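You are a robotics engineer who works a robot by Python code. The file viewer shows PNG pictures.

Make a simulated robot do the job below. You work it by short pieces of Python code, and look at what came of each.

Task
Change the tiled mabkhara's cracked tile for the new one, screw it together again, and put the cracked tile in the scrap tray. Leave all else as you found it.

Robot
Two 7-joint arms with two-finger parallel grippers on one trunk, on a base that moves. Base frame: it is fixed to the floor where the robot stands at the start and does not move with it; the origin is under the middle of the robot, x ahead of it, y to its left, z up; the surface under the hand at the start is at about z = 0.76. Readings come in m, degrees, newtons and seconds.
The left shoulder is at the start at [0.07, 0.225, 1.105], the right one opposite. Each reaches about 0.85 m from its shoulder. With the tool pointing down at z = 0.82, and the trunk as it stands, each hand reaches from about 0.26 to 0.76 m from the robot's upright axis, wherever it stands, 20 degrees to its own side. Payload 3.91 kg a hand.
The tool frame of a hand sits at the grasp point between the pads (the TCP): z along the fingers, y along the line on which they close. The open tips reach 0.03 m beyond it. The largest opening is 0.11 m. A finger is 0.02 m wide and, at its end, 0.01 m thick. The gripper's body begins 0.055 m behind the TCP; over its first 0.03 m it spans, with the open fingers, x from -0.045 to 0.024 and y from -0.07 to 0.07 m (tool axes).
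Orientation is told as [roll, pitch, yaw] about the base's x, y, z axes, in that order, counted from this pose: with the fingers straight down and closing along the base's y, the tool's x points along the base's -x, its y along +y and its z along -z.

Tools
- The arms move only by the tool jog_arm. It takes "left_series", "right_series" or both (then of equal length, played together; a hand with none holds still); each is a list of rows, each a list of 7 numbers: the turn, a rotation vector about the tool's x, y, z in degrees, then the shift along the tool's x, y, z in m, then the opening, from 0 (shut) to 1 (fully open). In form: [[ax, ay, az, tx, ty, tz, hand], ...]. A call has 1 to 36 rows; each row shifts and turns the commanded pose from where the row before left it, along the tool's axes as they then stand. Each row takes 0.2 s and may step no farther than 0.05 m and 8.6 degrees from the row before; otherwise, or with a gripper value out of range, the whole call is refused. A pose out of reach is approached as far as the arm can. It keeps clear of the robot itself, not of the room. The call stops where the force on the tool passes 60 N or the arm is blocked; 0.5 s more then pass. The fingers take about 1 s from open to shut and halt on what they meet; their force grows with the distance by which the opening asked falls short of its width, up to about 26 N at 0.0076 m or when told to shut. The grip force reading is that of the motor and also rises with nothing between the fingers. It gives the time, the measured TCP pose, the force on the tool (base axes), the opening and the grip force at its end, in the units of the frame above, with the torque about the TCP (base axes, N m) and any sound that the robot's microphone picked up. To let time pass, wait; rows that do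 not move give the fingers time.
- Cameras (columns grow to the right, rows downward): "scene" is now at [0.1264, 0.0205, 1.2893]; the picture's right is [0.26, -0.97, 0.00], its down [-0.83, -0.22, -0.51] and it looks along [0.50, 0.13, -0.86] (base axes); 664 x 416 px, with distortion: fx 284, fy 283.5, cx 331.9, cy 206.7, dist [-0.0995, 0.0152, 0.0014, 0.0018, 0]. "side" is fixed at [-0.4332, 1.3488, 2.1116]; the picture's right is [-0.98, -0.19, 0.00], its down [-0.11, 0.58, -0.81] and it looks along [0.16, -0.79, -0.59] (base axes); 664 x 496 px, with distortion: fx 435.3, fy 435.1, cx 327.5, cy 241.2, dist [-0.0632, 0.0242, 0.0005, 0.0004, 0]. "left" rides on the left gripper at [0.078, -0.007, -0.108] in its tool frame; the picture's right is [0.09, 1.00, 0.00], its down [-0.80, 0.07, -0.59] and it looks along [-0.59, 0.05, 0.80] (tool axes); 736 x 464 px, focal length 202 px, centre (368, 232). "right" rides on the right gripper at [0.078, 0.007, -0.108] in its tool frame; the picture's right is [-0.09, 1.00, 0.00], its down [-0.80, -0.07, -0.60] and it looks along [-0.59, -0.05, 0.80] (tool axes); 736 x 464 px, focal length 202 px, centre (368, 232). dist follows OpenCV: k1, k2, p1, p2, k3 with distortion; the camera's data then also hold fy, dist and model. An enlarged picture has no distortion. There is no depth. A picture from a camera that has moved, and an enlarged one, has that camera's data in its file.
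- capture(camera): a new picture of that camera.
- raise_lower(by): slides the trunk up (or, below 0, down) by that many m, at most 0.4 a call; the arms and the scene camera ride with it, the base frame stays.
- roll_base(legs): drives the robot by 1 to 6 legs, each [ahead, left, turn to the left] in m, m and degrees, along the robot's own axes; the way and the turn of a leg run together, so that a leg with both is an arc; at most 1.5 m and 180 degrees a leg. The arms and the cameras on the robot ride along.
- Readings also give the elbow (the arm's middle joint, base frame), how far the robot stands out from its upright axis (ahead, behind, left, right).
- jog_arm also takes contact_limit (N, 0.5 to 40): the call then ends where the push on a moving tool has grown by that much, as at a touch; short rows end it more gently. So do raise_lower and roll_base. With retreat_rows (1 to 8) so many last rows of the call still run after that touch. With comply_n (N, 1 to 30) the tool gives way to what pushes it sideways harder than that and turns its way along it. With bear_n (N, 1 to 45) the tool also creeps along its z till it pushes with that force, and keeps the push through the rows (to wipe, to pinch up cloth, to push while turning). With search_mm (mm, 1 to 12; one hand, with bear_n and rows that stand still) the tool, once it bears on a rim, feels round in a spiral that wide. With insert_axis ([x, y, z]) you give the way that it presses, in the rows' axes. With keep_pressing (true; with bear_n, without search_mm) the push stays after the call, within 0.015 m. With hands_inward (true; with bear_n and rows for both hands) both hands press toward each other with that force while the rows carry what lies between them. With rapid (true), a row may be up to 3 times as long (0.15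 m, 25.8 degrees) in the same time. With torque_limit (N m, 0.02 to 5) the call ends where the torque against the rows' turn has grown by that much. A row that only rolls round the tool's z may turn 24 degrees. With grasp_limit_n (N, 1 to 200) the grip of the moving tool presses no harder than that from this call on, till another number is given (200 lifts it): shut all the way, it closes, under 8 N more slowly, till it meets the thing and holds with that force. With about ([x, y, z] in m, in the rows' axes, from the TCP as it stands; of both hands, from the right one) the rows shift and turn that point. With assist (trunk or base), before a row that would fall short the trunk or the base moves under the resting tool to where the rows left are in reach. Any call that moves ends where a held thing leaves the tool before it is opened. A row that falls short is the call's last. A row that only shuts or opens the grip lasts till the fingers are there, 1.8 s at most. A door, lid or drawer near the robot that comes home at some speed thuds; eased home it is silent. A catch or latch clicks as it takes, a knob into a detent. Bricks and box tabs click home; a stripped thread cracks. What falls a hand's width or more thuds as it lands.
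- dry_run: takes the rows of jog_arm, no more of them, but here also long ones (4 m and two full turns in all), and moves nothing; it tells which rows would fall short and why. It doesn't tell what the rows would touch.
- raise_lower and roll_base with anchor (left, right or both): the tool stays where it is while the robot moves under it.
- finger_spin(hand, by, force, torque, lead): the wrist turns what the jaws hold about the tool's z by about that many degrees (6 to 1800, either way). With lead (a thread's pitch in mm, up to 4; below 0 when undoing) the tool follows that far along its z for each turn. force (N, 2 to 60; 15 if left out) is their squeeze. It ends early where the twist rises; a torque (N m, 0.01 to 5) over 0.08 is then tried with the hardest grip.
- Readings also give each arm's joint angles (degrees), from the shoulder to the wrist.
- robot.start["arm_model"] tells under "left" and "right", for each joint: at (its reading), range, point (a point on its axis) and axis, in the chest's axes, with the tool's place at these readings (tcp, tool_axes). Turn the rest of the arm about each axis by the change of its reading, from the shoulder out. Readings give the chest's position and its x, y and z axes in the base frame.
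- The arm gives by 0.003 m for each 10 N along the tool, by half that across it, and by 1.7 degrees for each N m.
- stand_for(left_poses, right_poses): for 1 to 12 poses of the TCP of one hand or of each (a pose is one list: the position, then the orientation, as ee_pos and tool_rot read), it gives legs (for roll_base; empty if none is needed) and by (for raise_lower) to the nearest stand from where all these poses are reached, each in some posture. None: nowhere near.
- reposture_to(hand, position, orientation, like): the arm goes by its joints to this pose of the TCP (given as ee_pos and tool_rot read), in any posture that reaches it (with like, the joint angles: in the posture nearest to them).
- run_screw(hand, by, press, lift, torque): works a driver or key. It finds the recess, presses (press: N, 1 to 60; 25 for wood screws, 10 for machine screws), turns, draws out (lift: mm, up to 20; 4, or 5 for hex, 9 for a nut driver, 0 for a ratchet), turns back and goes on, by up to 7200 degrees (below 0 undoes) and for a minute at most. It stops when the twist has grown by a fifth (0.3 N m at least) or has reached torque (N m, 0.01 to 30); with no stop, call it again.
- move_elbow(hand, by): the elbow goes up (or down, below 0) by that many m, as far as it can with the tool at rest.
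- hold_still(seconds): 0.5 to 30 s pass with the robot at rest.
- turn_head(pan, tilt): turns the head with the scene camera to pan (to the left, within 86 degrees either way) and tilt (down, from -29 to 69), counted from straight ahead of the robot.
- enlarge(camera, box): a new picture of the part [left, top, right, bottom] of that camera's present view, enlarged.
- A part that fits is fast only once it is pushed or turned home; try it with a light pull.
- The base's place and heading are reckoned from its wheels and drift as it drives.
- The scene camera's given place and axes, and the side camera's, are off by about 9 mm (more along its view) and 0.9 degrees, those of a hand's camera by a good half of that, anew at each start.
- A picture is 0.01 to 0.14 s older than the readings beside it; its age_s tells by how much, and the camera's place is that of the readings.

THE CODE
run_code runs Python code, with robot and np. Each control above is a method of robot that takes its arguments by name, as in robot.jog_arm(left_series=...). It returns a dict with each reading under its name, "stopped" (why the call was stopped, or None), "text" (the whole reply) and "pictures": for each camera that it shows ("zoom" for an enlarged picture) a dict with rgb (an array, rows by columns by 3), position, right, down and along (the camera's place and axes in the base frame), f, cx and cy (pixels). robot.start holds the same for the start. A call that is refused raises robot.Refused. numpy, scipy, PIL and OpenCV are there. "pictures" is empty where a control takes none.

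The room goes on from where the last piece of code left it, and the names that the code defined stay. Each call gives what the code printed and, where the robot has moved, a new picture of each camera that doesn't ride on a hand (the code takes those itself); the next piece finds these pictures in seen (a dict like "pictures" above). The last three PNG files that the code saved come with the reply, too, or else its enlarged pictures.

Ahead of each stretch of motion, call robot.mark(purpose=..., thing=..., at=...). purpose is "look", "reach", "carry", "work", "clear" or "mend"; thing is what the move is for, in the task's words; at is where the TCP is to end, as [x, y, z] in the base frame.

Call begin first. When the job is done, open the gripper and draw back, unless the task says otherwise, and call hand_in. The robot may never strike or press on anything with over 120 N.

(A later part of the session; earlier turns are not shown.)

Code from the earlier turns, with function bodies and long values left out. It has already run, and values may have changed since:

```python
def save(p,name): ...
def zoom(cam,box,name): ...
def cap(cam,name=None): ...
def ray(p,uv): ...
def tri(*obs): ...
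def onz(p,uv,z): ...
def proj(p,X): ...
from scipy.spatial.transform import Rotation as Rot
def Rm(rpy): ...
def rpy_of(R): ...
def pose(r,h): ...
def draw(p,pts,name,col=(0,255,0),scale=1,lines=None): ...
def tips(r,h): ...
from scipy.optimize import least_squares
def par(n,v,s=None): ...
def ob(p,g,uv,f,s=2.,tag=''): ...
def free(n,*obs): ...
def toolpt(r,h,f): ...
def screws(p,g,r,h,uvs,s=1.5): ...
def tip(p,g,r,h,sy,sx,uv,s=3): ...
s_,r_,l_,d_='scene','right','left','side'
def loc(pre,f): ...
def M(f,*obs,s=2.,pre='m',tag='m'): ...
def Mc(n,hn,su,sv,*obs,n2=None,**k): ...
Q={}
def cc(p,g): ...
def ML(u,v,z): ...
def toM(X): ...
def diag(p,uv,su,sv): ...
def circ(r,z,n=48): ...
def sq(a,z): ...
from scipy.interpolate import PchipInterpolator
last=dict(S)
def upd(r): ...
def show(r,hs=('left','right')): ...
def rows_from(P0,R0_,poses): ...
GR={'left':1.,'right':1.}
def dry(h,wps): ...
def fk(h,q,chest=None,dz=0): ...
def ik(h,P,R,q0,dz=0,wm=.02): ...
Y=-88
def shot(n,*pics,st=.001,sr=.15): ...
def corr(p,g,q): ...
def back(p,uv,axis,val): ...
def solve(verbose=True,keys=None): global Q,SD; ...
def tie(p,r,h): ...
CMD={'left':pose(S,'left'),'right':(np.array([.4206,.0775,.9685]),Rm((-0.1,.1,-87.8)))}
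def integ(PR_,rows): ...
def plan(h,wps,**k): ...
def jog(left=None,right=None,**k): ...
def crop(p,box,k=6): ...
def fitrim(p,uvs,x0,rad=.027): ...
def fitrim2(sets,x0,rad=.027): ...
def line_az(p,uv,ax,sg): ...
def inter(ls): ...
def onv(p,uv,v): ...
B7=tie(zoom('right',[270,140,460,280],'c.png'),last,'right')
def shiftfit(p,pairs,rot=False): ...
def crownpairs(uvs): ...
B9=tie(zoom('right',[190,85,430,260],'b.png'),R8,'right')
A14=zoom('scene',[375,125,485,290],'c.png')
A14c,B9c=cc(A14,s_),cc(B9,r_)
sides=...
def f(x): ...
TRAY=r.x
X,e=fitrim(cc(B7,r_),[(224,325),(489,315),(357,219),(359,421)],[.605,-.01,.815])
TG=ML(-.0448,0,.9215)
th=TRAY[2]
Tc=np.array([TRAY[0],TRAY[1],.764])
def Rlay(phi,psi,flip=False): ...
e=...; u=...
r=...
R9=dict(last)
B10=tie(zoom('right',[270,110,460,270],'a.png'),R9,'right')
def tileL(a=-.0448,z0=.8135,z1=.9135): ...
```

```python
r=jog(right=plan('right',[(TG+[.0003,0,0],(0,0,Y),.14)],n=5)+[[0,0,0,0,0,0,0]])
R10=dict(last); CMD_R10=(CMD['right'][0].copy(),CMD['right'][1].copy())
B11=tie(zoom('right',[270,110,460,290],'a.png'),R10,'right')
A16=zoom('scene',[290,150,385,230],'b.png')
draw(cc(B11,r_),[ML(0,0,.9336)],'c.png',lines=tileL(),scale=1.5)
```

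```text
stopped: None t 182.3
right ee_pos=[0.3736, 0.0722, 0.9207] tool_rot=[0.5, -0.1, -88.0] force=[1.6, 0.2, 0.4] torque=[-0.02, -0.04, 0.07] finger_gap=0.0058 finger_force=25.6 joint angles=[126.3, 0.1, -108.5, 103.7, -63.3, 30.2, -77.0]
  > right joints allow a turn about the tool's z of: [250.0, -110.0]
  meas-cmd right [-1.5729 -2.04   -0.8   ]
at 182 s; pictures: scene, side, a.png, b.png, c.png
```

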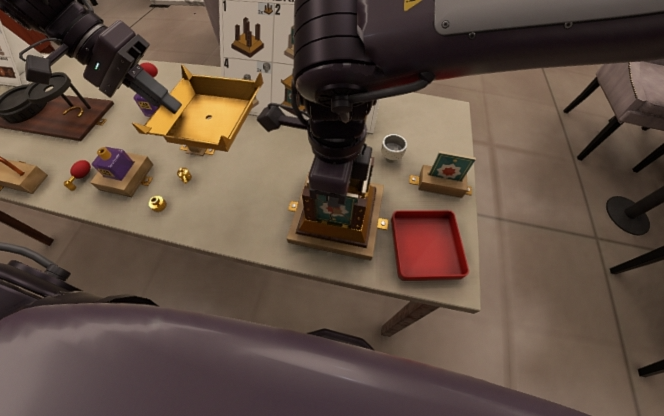

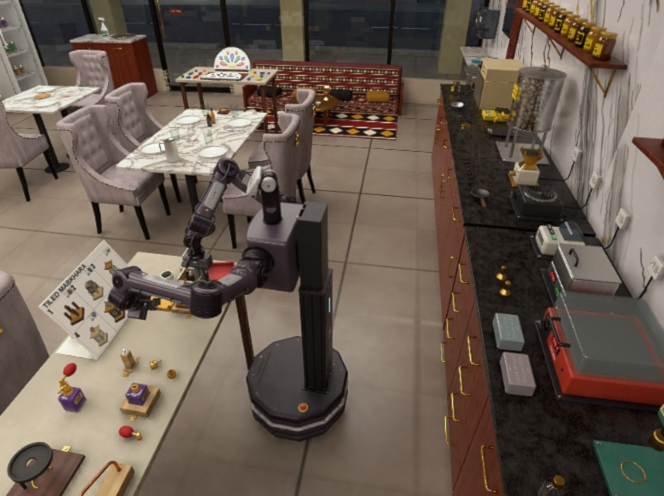

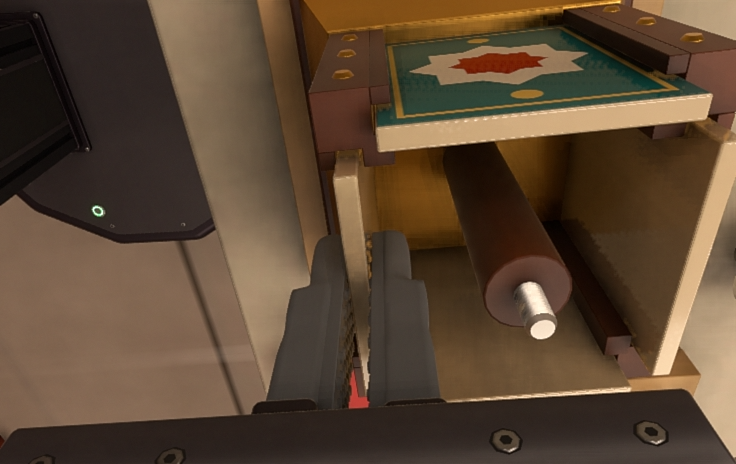

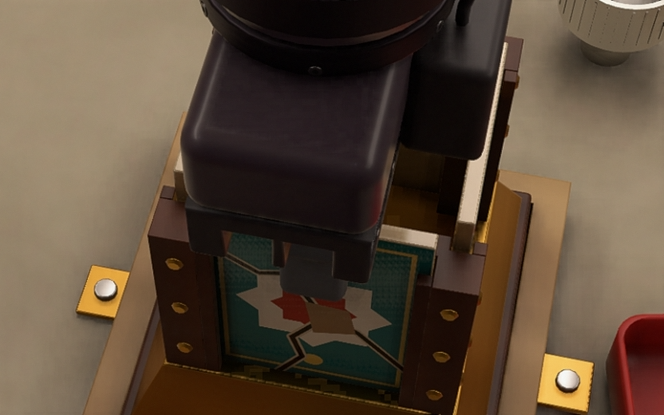

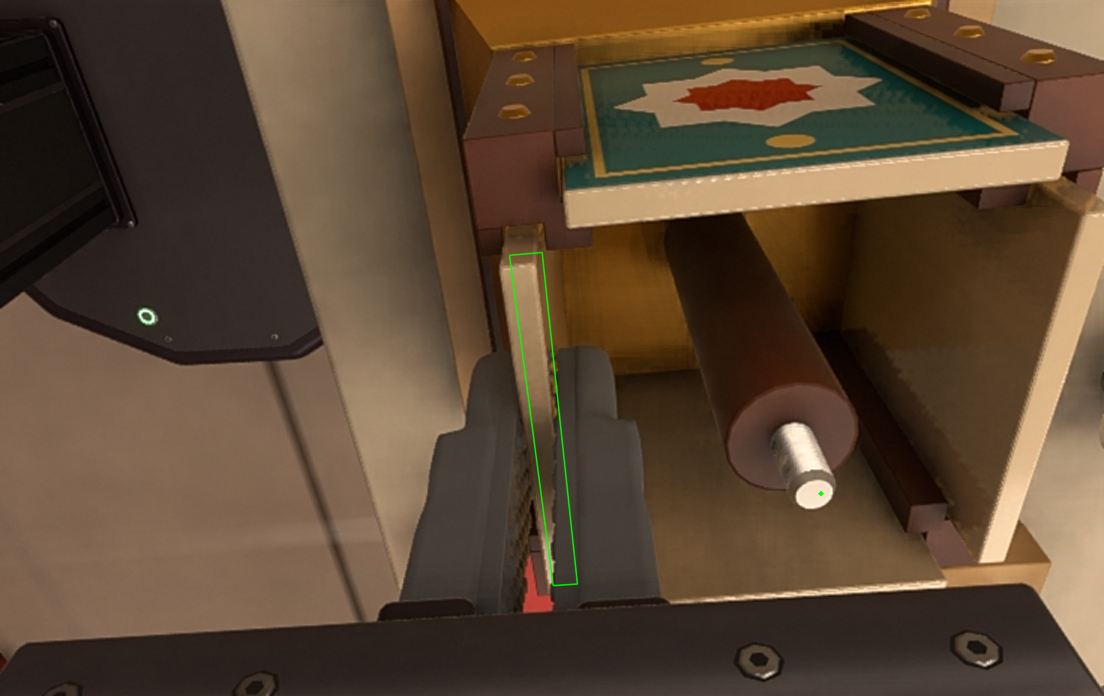

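```python
robot.mark(purpose='carry',thing='cracked tile',at=[.404,-.15,.826])
P0=CMD['right'][0].copy()
r=jog(right=plan('right',[(P0+[0,0,.098],None,0)],n=10,ease=False),contact_limit=12)
R11=dict(last)
B12=tie(zoom('right',[290,110,440,250],'a.png'),R11,'right')
A17=zoom('scene',[290,140,385,220],'b.png')
zs7=zoom('side',[150,225,240,310],'c.png')
```

```text
stopped: None t 186.6
right ee_pos=[0.3721, 0.0733, 1.0193] tool_rot=[0.5, 0.0, -88.0] force=[0.8, -0.5, -1.9] torque=[-0.02, 0.01, -0.01] finger_gap=0.0058 finger_force=26.1 joint angles=[136.4, 2.1, -102.8, 99.2, -70.6, 43.3, -82.5]
  > right joints allow a turn about the tool's z of: [260.0, -120.0]
  meas-cmd right [-3.0729 -0.94   -0.2   ]
at 187 s; pictures: scene, side, a.png, b.png, c.png
```

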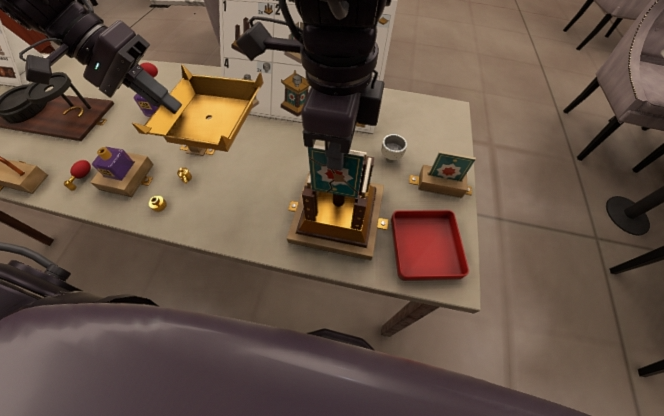

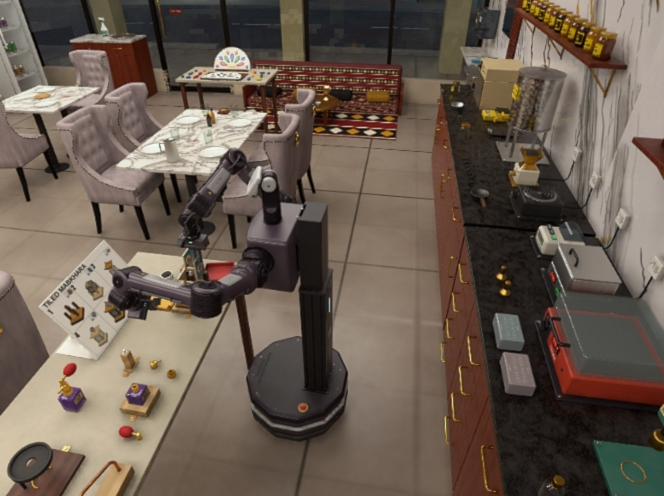

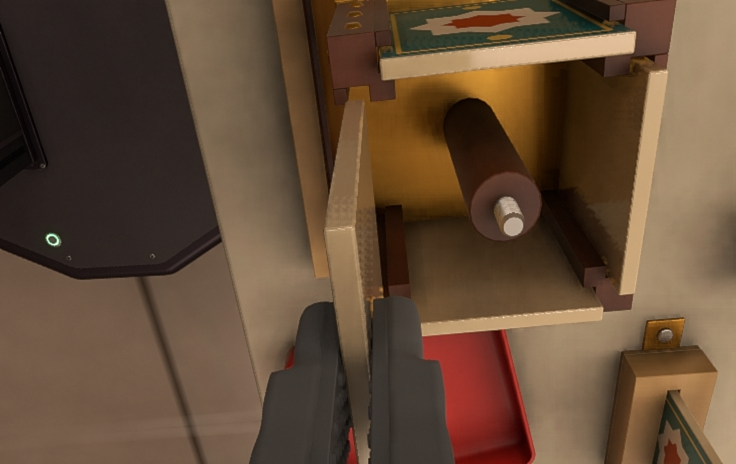

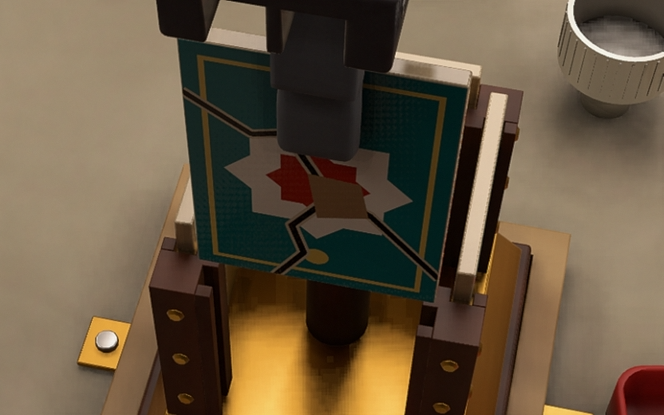

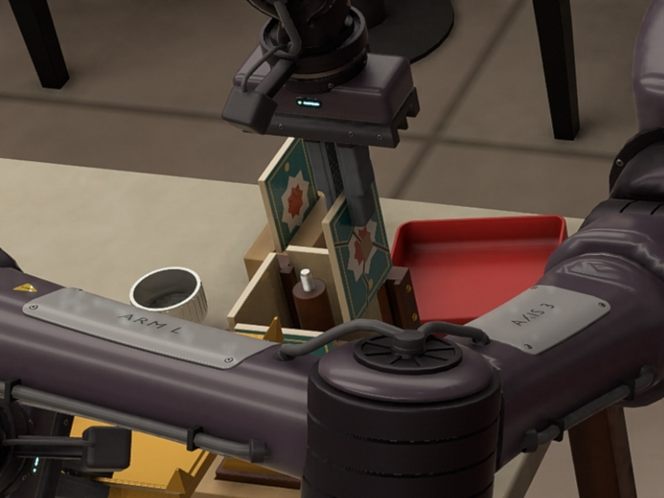

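```python
def rows_dense(h,poses,step=.028,ang=7,ease=True):
    P0,Ra=CMD[h]; poses=[(P0,Ra,GR[h])]+poses
    d=[max(np.linalg.norm(b[0]-a[0])/step,np.degrees(Rot.from_matrix(b[1]@a[1].T).magnitude())/ang,1e-6) for a,b in zip(poses[:-1],poses[1:])]
    s=np.r_[0,np.cumsum(d)]; n=int(np.ceil(s[-1]))+2; w=np.ones(n); w[0]=.5;w[-1]=.3;w[-2]=.7
    idx=[min(int(np.searchsorted(s,u-1e-9)),len(poses)-1) for u in np.cumsum(w)/w.sum()*s[-1]]
    return rows_from(P0,Ra,[poses[i] for i in idx])
psi=104.5; uT=np.array([np.cos(np.radians(psi)),np.sin(np.radians(psi)),0])
tip0=CMD['right'][0]+CMD['right'][1][:,2]*.108
end=np.array([TRAY[0],TRAY[1],.775])+uT*.051
K=np.array([[*tip0,90,182],[.369,.066,.93,90,181],[.364,-.03,.93,74,160],[.377,-.068,.87,50,125],[*end,35,psi]])
F=PchipInterpolator([0,.1,.4,.7,1],K)
poses=[]
for k in F(np.linspace(0,1,400))[1:]:
    R_=Rlay(k[3],k[4],True); poses.append((k[:3]-R_[:,2]*.108,R_,0))
rows=rows_dense('right',poses,step=.024); print(len(rows),robot.dry_run(right_series=rows)['text'])
r=jog(right=rows)
R12=dict(last)
p12=tie(cap('right','a.png'),R12,'right')
A18=zoom('scene',[375,170,520,300],'b.png')
```

```text
19 every row is in reach
stopped: None t 191.4
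right ee_pos=[0.4025, -0.1507, 0.8361] tool_rot=[-54.9, 0.1, -165.4] force=[0.3, -0.2, -0.8] torque=[-0.02, -0.01, -0.03] finger_gap=0.0058 finger_force=26.2 joint angles=[97.1, 67.4, -117.0, 109.6, -39.6, 43.6, -52.6]
  > right joints allow a turn about the tool's z of: [230.0, -130.0]
  meas-cmd right [-1.1885 -2.0117 -0.8463]
at 191 s; pictures: scene, side, a.png, b.png
```

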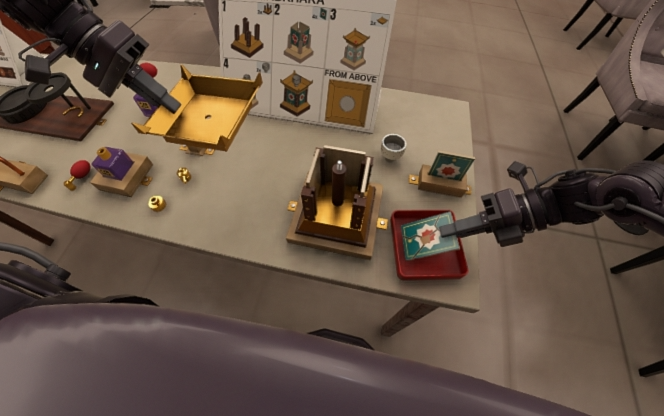

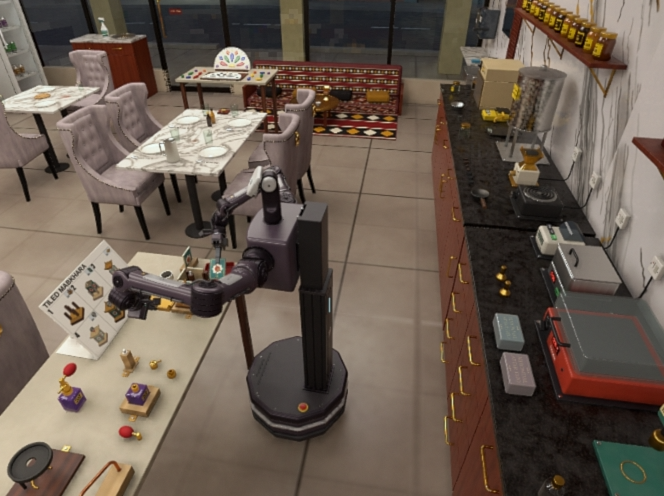

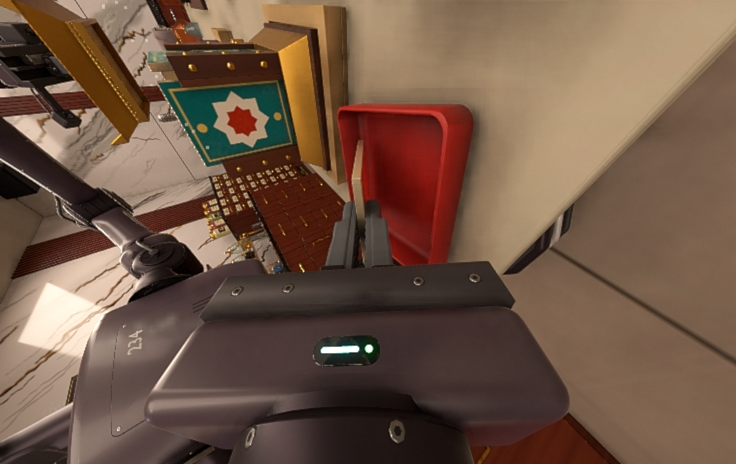

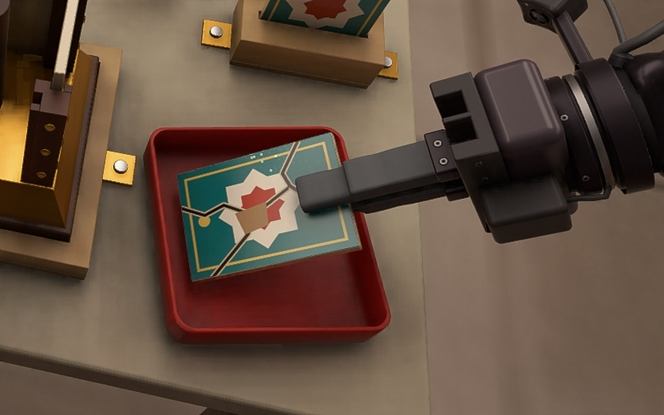

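```python
A19=zoom('scene',[295,170,380,235],'c.png')
P0=CMD['right'][0].copy()
r=jog(right=plan('right',[(P0+[0,0,-.012],None,0)],n=5,ease=False),contact_limit=2)
robot.mark(purpose='clear',thing='cracked tile',at=list(CMD['right'][0]-uT*.04+[0,0,.02]))
r=jog(right=[[0,0,0,0,0,0,g] for g in (.12,.22,.33,.44)])
p13=tie(cap('right','a.png'),last,'right')
A20=zoom('scene',[375,170,520,300],'b.png')
```

```text
stopped: stopped in row 5 (right hand): the force on the tool changed by as much as was asked; the commanded pose now lies on the row's line, as far along as the tool got t 193.3
right ee_pos=[0.4026, -0.1494, 0.8268] tool_rot=[-54.9, 0.1, -165.4] force=[0.5, 0.2, 0.3] torque=[-0.01, 0.02, -0.01] finger_gap=0.0058 finger_force=26.1 joint angles=[95.5, 66.5, -117.3, 108.6, -38.5, 43.2, -53.3]
  > right joints allow a turn about the tool's z of: [230.0, -120.0]
  > stopped in row 5 (right hand): the force on the tool changed by as much as was asked; the commanded pose now lies on the row's line, as far along as the tool got
  meas-cmd right [0. 0. 0.]
stopped: None t 195.5
right ee_pos=[0.4025, -0.1498, 0.827] tool_rot=[-54.9, -0.1, -165.4] force=[0.1, 0.2, 0.5] torque=[0.0, 0.01, 0.04] finger_gap=0.0488 finger_force=0.0 joint angles=[95.6, 66.6, -117.2, 108.6, -38.7, 43.2, -53.3]
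  > right joints allow a turn about the tool's z of: [230.0, -120.0]
  meas-cmd right [-0.1 -0.4  0.2]
at 196 s; pictures: scene, side, c.png, a.png, b.png
```

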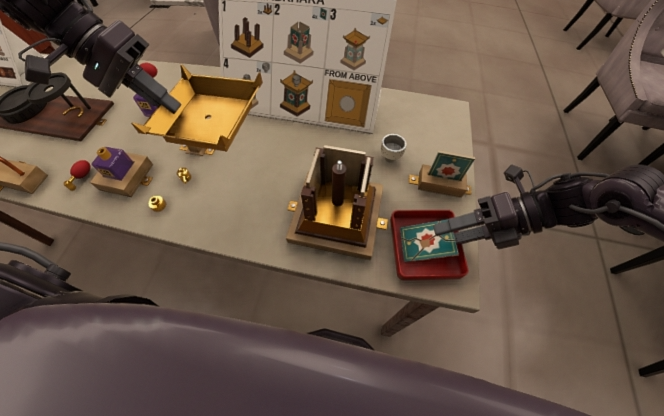

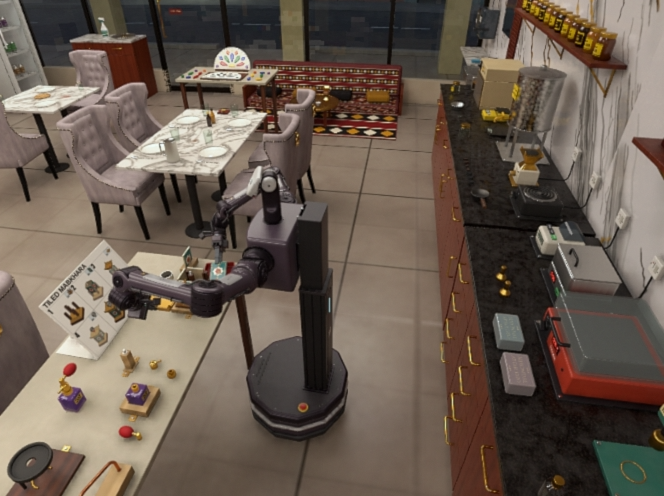

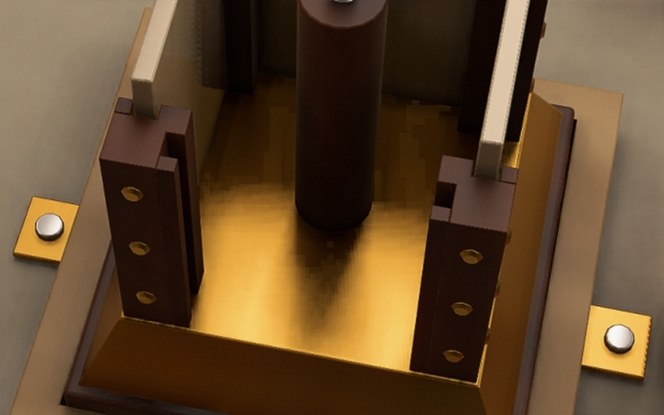

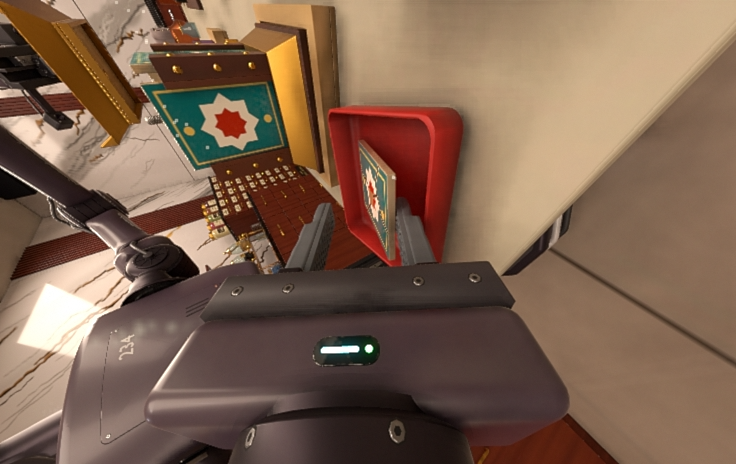

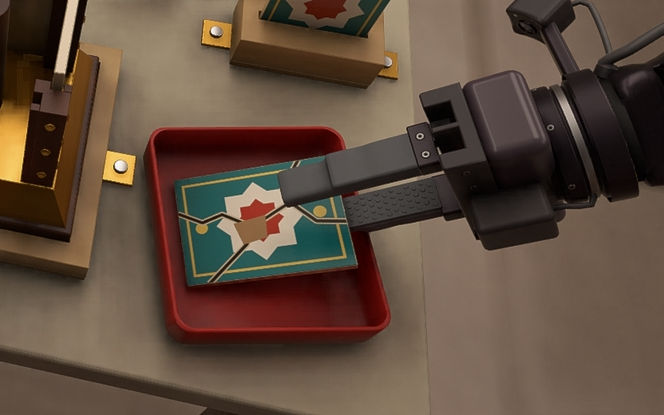

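```python
P0,R0c=CMD['right']; eo=np.array([0,.0244,.03]); E0=P0+R0c@eo
K=np.array([[*E0,35],[*(E0-uT*.012+[0,0,.001]),45],[*(E0-uT*.026+[0,0,.004]),53],[*(E0-uT*.036+[0,0,.016]),58]])
F=PchipInterpolator([0,.35,.7,1],K); poses=[]
for k in F(np.linspace(0,1,8))[1:]:
    R_=Rlay(k[3],psi,True); poses.append((k[:3]-R_@eo,R_,.44))
r=jog(right=rows_from(P0,R0c,poses))
p13=tie(cap('right','a.png'),last,'right')
A20=zoom('scene',[375,170,520,300],'b.png')
```

```text
stopped: None t 197.3
right ee_pos=[0.4083, -0.1711, 0.8431] tool_rot=[-32.0, 0.4, -165.5] force=[0.3, 0.1, 0.1] torque=[0.03, 0.04, -0.04] finger_gap=0.0489 finger_force=0.1 joint angles=[106.8, 63.8, -116.1, 115.3, -56.3, 27.2, -49.1]
  > right joints allow a turn about the tool's z of: [220.0, -130.0]
  meas-cmd right [ 0.4743 -1.68   -0.8585]
at 197 s; pictures: scene, side, a.png, b.png
```

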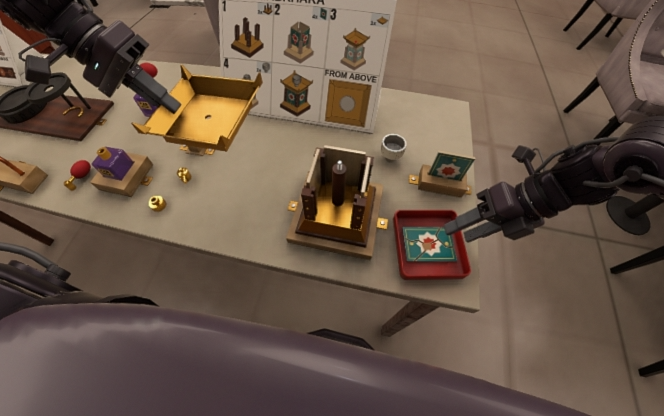

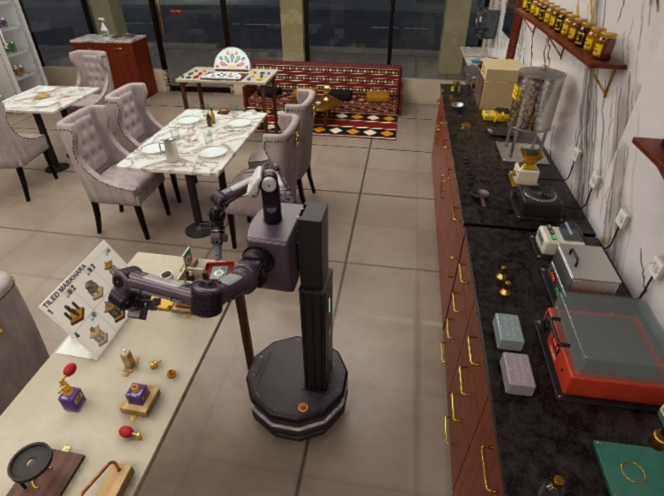

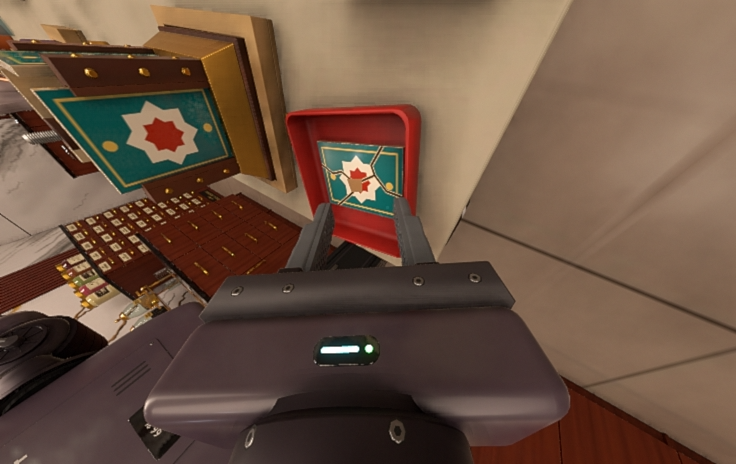

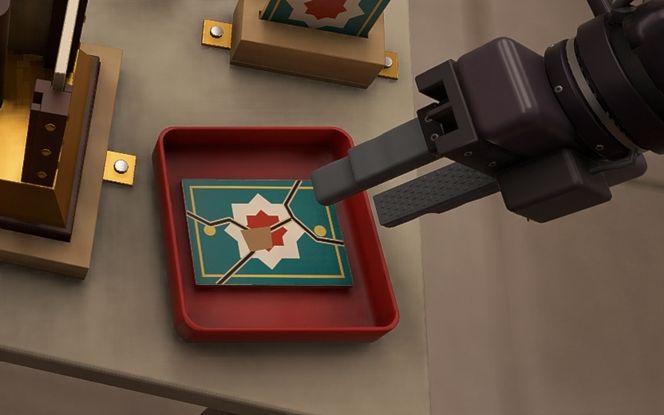

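```python
TN=np.array([.5565,-.1344,.8722])
robot.mark(purpose='reach',thing='new tile',at=list(TN))
P0,R0c=CMD['right']
K=np.array([[*P0,58,psi],[.425,-.17,.895,68,122],[.51,-.146,.935,84,162],[*(TN+[0,0,.045]),90,181],[*(TN+[0,0,.03]),90,182]])
F=PchipInterpolator([0,.25,.65,.92,1],K)
poses=[(k[:3],Rlay(k[3],k[4],True),g) for k,g in zip(F(np.linspace(0,1,400))[1:],np.linspace(.44,.2,399))]
rows=rows_dense('right',poses,step=.025); print(len(rows),robot.dry_run(right_series=rows)['text'])
r=jog(right=rows)
R13=dict(last)
B13=tie(zoom('right',[290,110,440,250],'a.png'),R13,'right')
A21=zoom('scene',[405,115,500,200],'b.png')
def TL(u,v,z): return loc('t',lambda q:(u,v,z))(Q)
def tileN():
    P=[TL(i*.003,j*.037,Q['th_']) for i,j in ((1,1),(1,-1),(-1,-1),(-1,1),(1,1))]; return list(zip(P[:-1],P[1:]))
draw(cc(B13,r_),[TL(0,Q['hbv'],Q['hb'])],'c.png',lines=tileN(),scale=1.5)
```

```text
15 every row is in reach
stopped: None t 201.4
right ee_pos=[0.5568, -0.1345, 0.9013] tool_rot=[0.2, 0.1, -87.8] force=[0.1, 0.8, 0.1] torque=[0.0, -0.01, 0.02] finger_gap=0.022 finger_force=0.4 joint angles=[121.4, 19.3, -128.5, 83.8, -65.8, 31.8, -120.7]
  > right joints allow a turn about the tool's z of: [300.0, -60.0]
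  meas-cmd right [ 0.3 -0.1 -0.9]
at 201 s; pictures: scene, side, a.png, b.png, c.png
```

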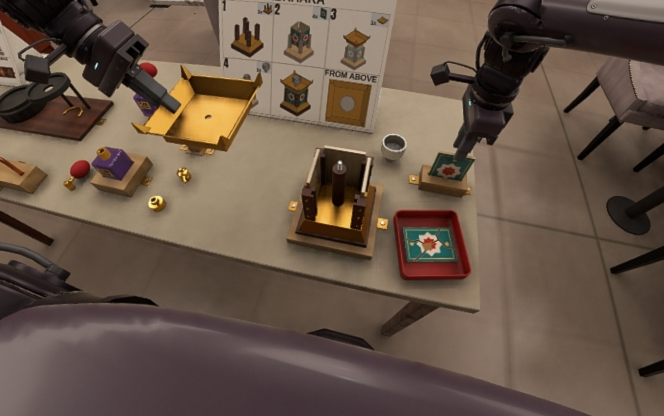

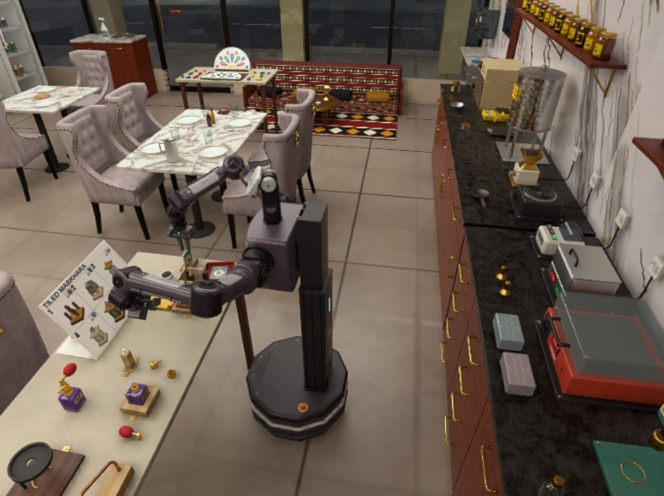

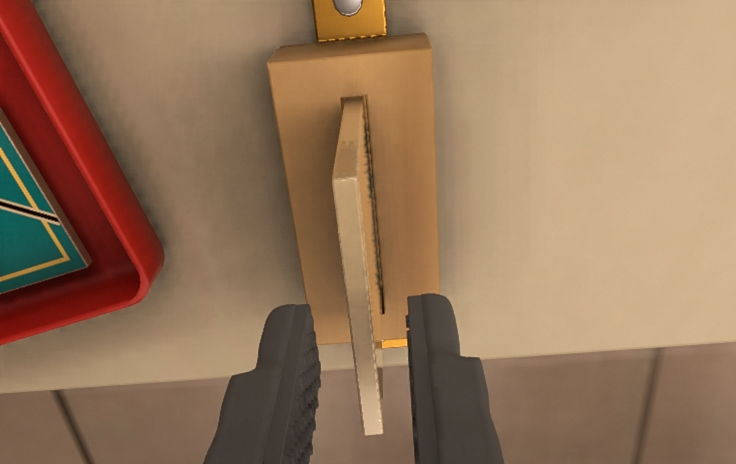

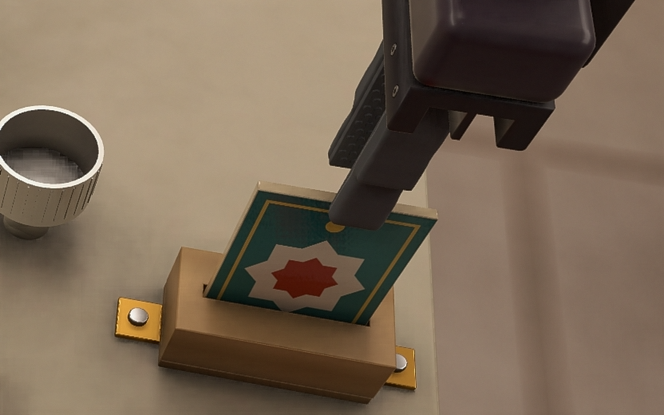

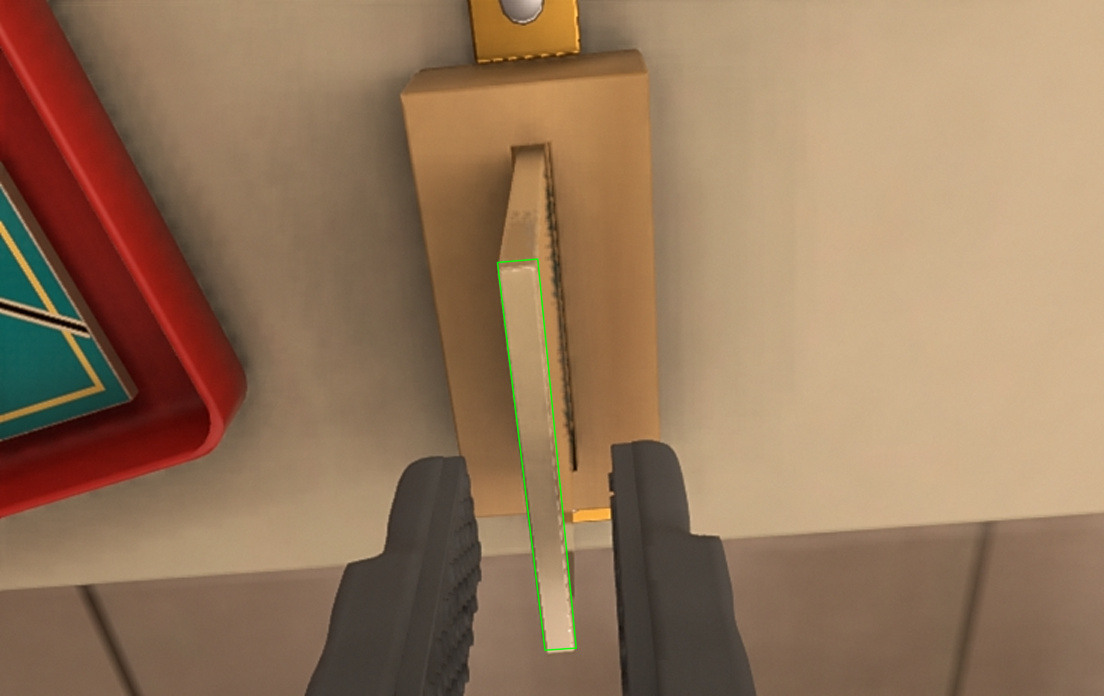

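```python
r=jog(right=plan('right',[(TN,(0,0,Y),.14)],n=5)+[[0,0,0,0,0,0,0]])
R14=dict(last)
B14=tie(zoom('right',[290,110,440,250],'a.png'),R14,'right')
if abs(r['right_finger_gap']-.0058)<.001:
    robot.mark(purpose='carry',thing='new tile',at=list(TG))
    P0=CMD['right'][0].copy()
    r=jog(right=plan('right',[(P0+[0,0,.033],None,0)],n=4,ease=False),contact_limit=12)
    R15=dict(last)
    B15=tie(zoom('right',[290,110,440,250],'b.png'),R15,'right')
    A22=zoom('scene',[405,115,500,200],'c.png')
```

```text
stopped: None t 203.4
right ee_pos=[0.5569, -0.1345, 0.871] tool_rot=[0.1, 0.0, -87.8] force=[-0.3, 0.3, 0.0] torque=[0.02, 0.0, 0.03] finger_gap=0.0052 finger_force=25.8 joint angles=[117.3, 19.7, -127.7, 83.3, -65.0, 28.3, -120.7]
  > right joints allow a turn about the tool's z of: [300.0, -60.0]
  meas-cmd right [ 0.4 -0.1 -1.2]
stopped: None t 205.4
right ee_pos=[0.5569, -0.1344, 0.9048] tool_rot=[0.1, 0.0, -87.8] force=[-0.7, 0.2, -0.7] torque=[0.01, 0.01, 0.02] finger_gap=0.0052 finger_force=25.6 joint angles=[120.8, 19.8, -126.8, 83.4, -67.8, 31.2, -121.7]
  > right joints allow a turn about the tool's z of: [300.0, -60.0]
  meas-cmd right [ 0.4  0.  -0.4]
at 205 s; pictures: scene, side, a.png, b.png, c.png
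```

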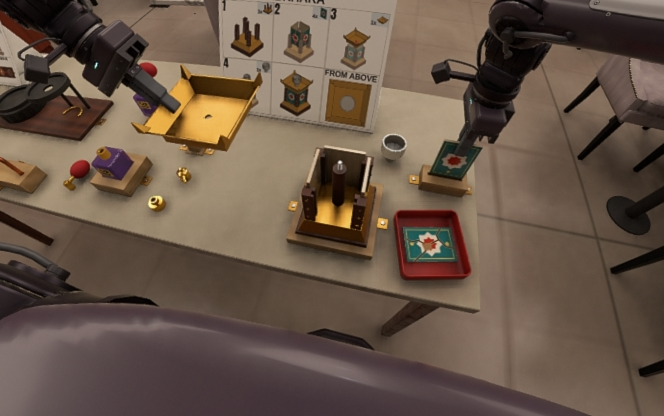

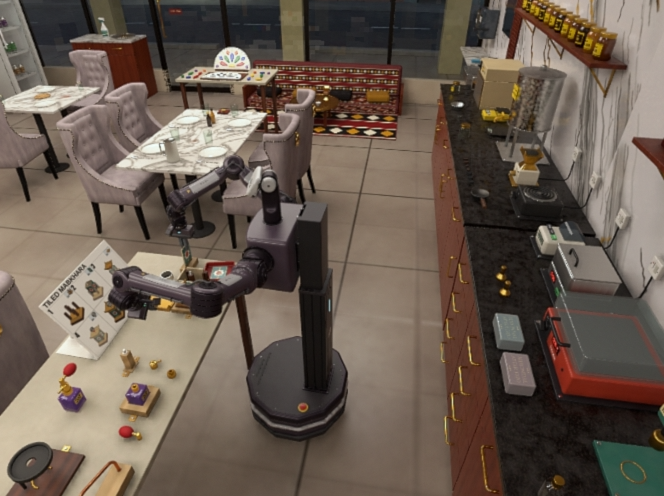

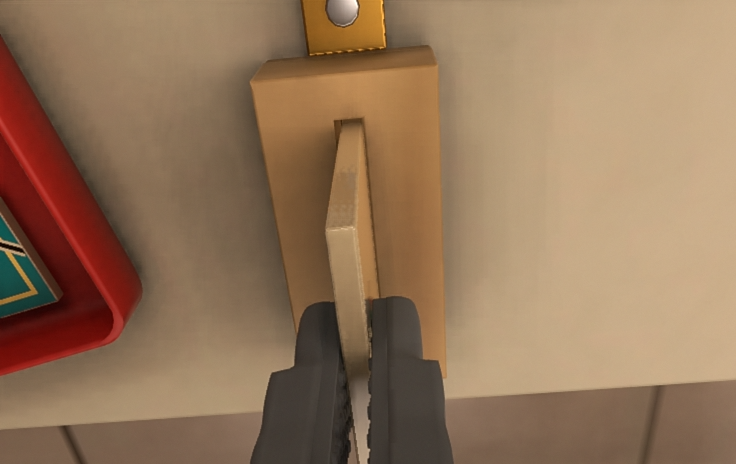

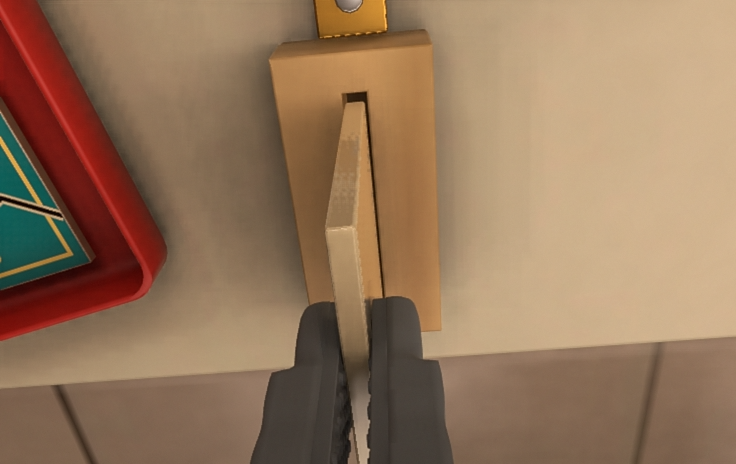

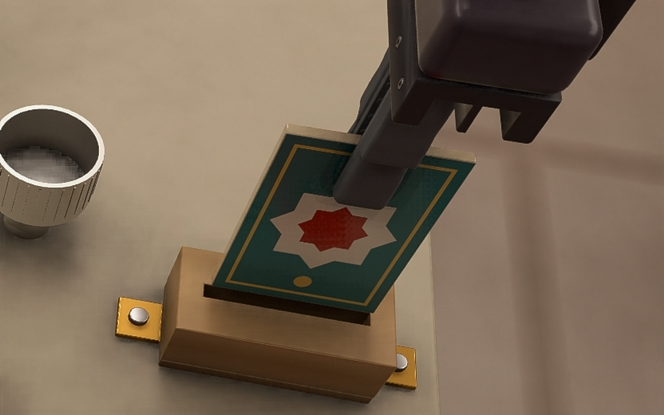

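```python
P0=CMD['right'][0].copy()
r=jog(right=plan('right',[(P0+[-.004,0,.035],None,0),((.46,-.085,1.025),None,0),((.385,.03,1.042),None,0),((.3752,.072,1.035),(-.2,0,Y),0),((.3752,.0745,1.015),(-.2,0,Y),0)],step=.026))
R16=dict(last)
B16=tie(zoom('right',[290,110,440,250],'a.png'),R16,'right')
A23=zoom('scene',[290,140,385,220],'b.png')
B17=tie(zoom('right',[330,112,400,160],'c.png'),R16,'right')
```

```text
stopped: None t 209.4
right ee_pos=[0.3747, 0.0737, 1.0137] tool_rot=[-0.1, 0.3, -88.0] force=[0.4, -0.2, -1.6] torque=[-0.03, -0.02, -0.01] finger_gap=0.0052 finger_force=26.0 joint angles=[137.7, 1.8, -105.4, 99.5, -66.7, 44.6, -81.4]
  > right joints allow a turn about the tool's z of: [260.0, -130.0]
  meas-cmd right [-0.5 -0.8 -1.3]
at 209 s; pictures: scene, side, a.png, b.png, c.png
```

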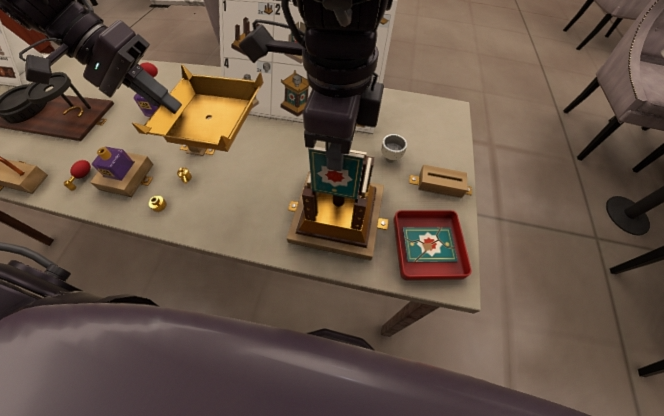

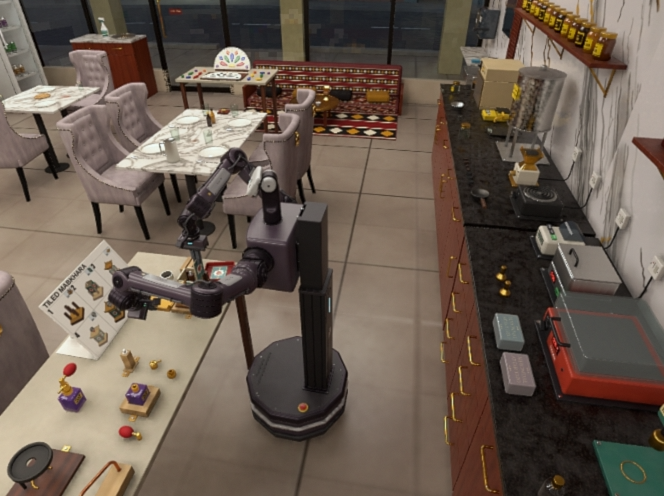

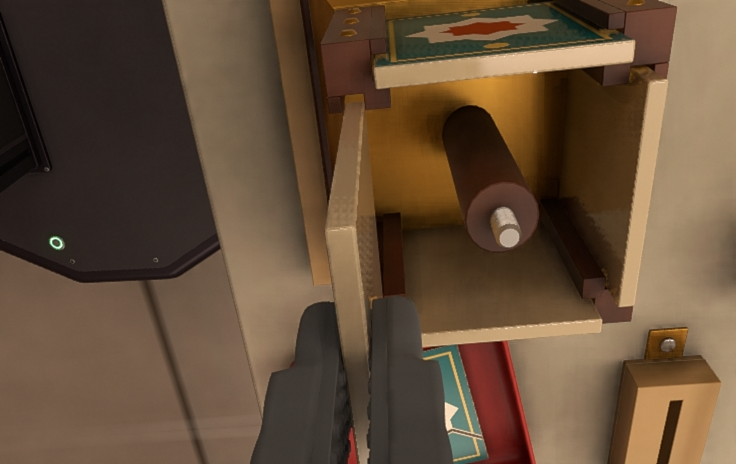

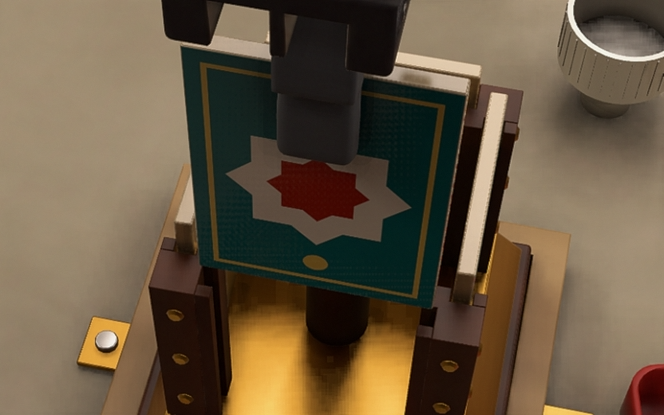

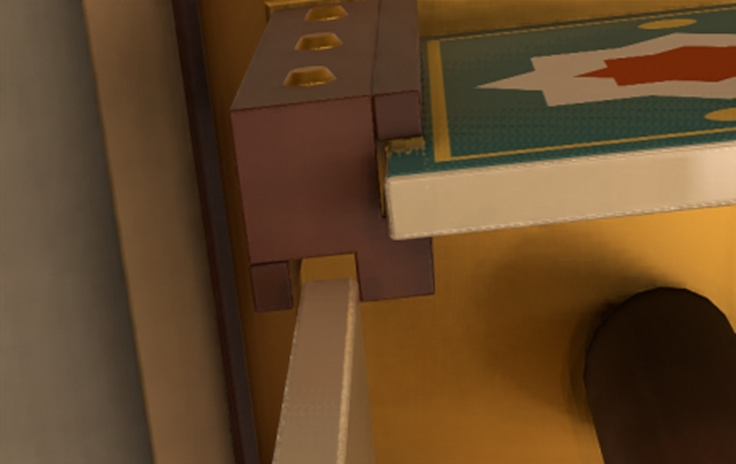

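```python
A24=zoom('scene',[300,183,330,208],'a.png')
A25=zoom('scene',[342,188,372,213],'b.png')
A23c,B17c,A19c=cc(A23,s_),cc(B17,r_),cc(A19,s_)
# groove corners at post-top height, from the empty view
zt=.899
for n,uv in dict(Lfront_back=(159,156),Lrear_back=(164,132),Lfront_lip=(179,159),Lrear_lip=(184,136),Rfront_back=(452,209),Rrear_back=(457,184),Rfront_lip=(432,206),Rrear_lip=(437,181)).items(): print(n,toM(onz(A19c,uv,zt)))
for uv in ((288,261),(355,254),(293,306),(360,300)): print('hand groove',toM(onz(B17c,uv,zt)))
for z in (.905,.9065,.908): print(z,'hand tile',toM(onz(B17c,(302,283),z)),toM(onz(B17c,(358,278),z)),'scene',toM(onz(A23c,(200,264),z)),toM(onz(A23c,(432,307),z)))
```

```text
Lfront_back [-0.0495  0.0376  0.899 ]
Lrear_back [-0.0421  0.0382  0.899 ]
Lfront_lip [-0.0493  0.0323  0.899 ]
Lrear_lip [-0.0421  0.0329  0.899 ]
Rfront_back [-0.0487 -0.0386  0.899 ]
Rrear_back [-0.041  -0.0385  0.899 ]
Rfront_lip [-0.0489 -0.0335  0.899 ]
Rrear_lip [-0.0413 -0.0334  0.899 ]
hand groove [-0.0499  0.0372  0.899 ]
hand groove [-0.0426  0.0373  0.899 ]
hand groove [-0.0499  0.0326  0.899 ]
hand groove [-0.0425  0.0326  0.899 ]
0.905 hand tile [-0.0483  0.0362  0.905 ] [-0.0423  0.0362  0.905 ] scene [-0.0457  0.0373  0.905 ] [-0.0453 -0.0368  0.905 ]
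0.9065 hand tile [-0.0482  0.0365  0.9065] [-0.0422  0.0365  0.9065] scene [-0.0467  0.0369  0.9065] [-0.0462 -0.0368  0.9065]
0.908 hand tile [-0.0481  0.0368  0.908 ] [-0.0422  0.0368  0.908 ] scene [-0.0476  0.0366  0.908 ] [-0.0472 -0.0369  0.908 ]
at 209 s; pictures: a.png, b.png
```

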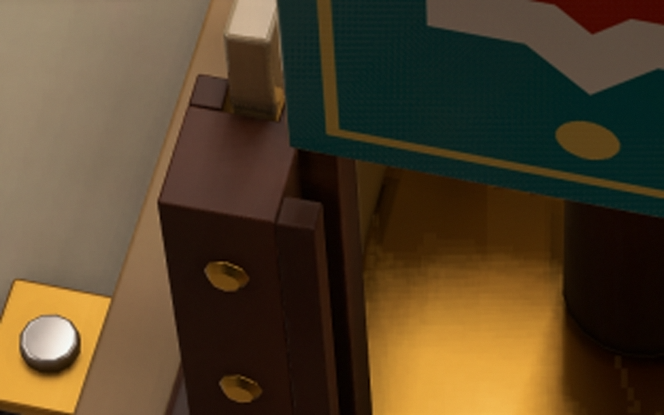

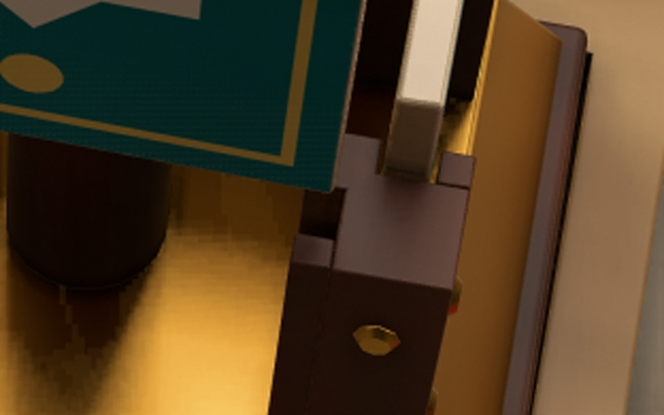

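```python
P0=CMD['right'][0].copy()
r=jog(right=plan('right',[(P0+[-.0009,-.0002,-.004],None,0),(P0+[-.0009,-.0002,-.022],None,0)],n=7,ease=False),contact_limit=3)
R17=dict(last)
A24=zoom('scene',[295,170,380,225],'a.png')
B18=tie(zoom('right',[330,112,400,160],'b.png'),R17,'right')
```

```text
stopped: stopped in row 6 (right hand): the force on the tool changed by as much as was asked; the commanded pose now lies on the row's line, as far along as the tool got t 211.0
right ee_pos=[0.3749, 0.073, 1.0039] tool_rot=[-0.2, 0.3, -88.0] force=[-0.7, -0.2, -0.3] torque=[-0.03, 0.03, 0.0] finger_gap=0.0052 finger_force=26.3 joint angles=[136.6, 1.7, -105.7, 100.1, -66.1, 43.2, -80.7]
  > right joints allow a turn about the tool's z of: [260.0, -130.0]
  > stopped in row 6 (right hand): the force on the tool changed by as much as was asked; the commanded pose now lies on the row's line, as far along as the tool got
  meas-cmd right [0. 0. 0.]
at 211 s; pictures: scene, side, a.png, b.png
```

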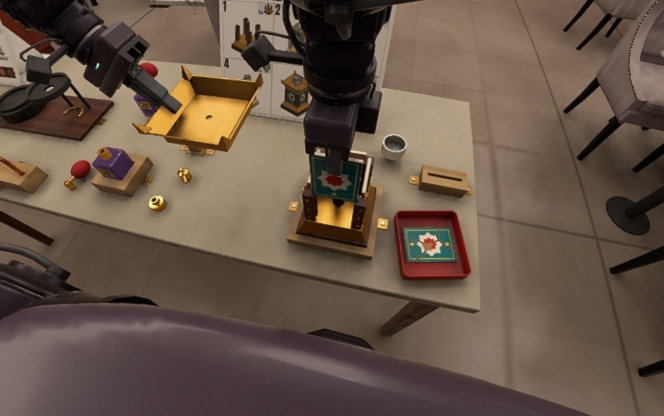

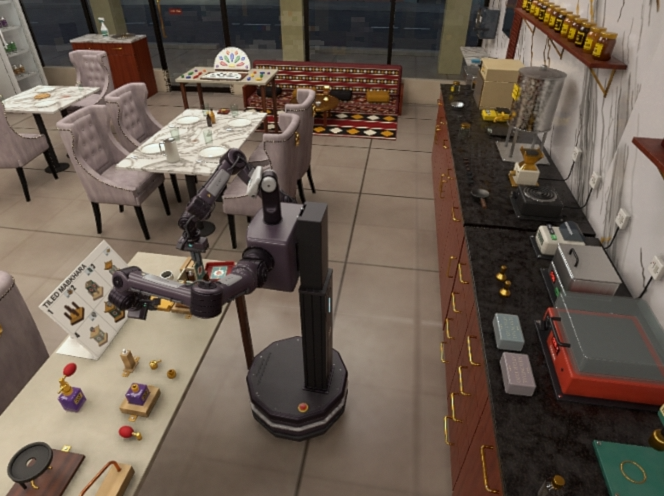

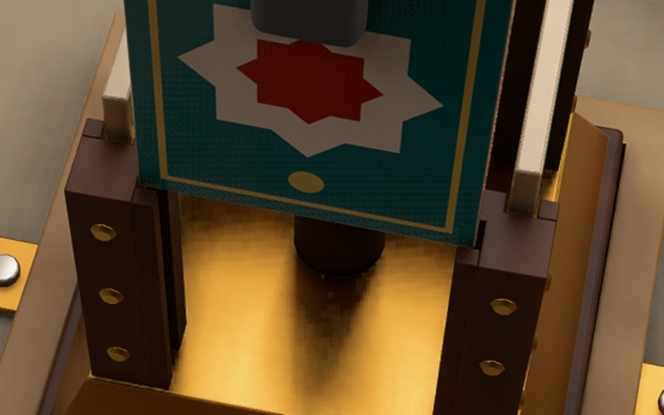

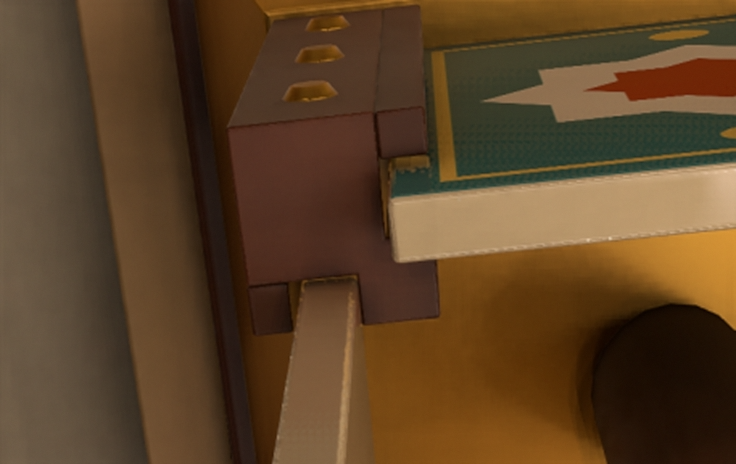

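```python
A24=zoom('scene',[300,183,330,208],'a.png')
A25=zoom('scene',[342,188,372,213],'b.png')
B19=tie(zoom('right',[340,150,400,235],'c.png'),R17,'right')
```

```text
at 211 s; pictures: a.png, b.png, c.png
```

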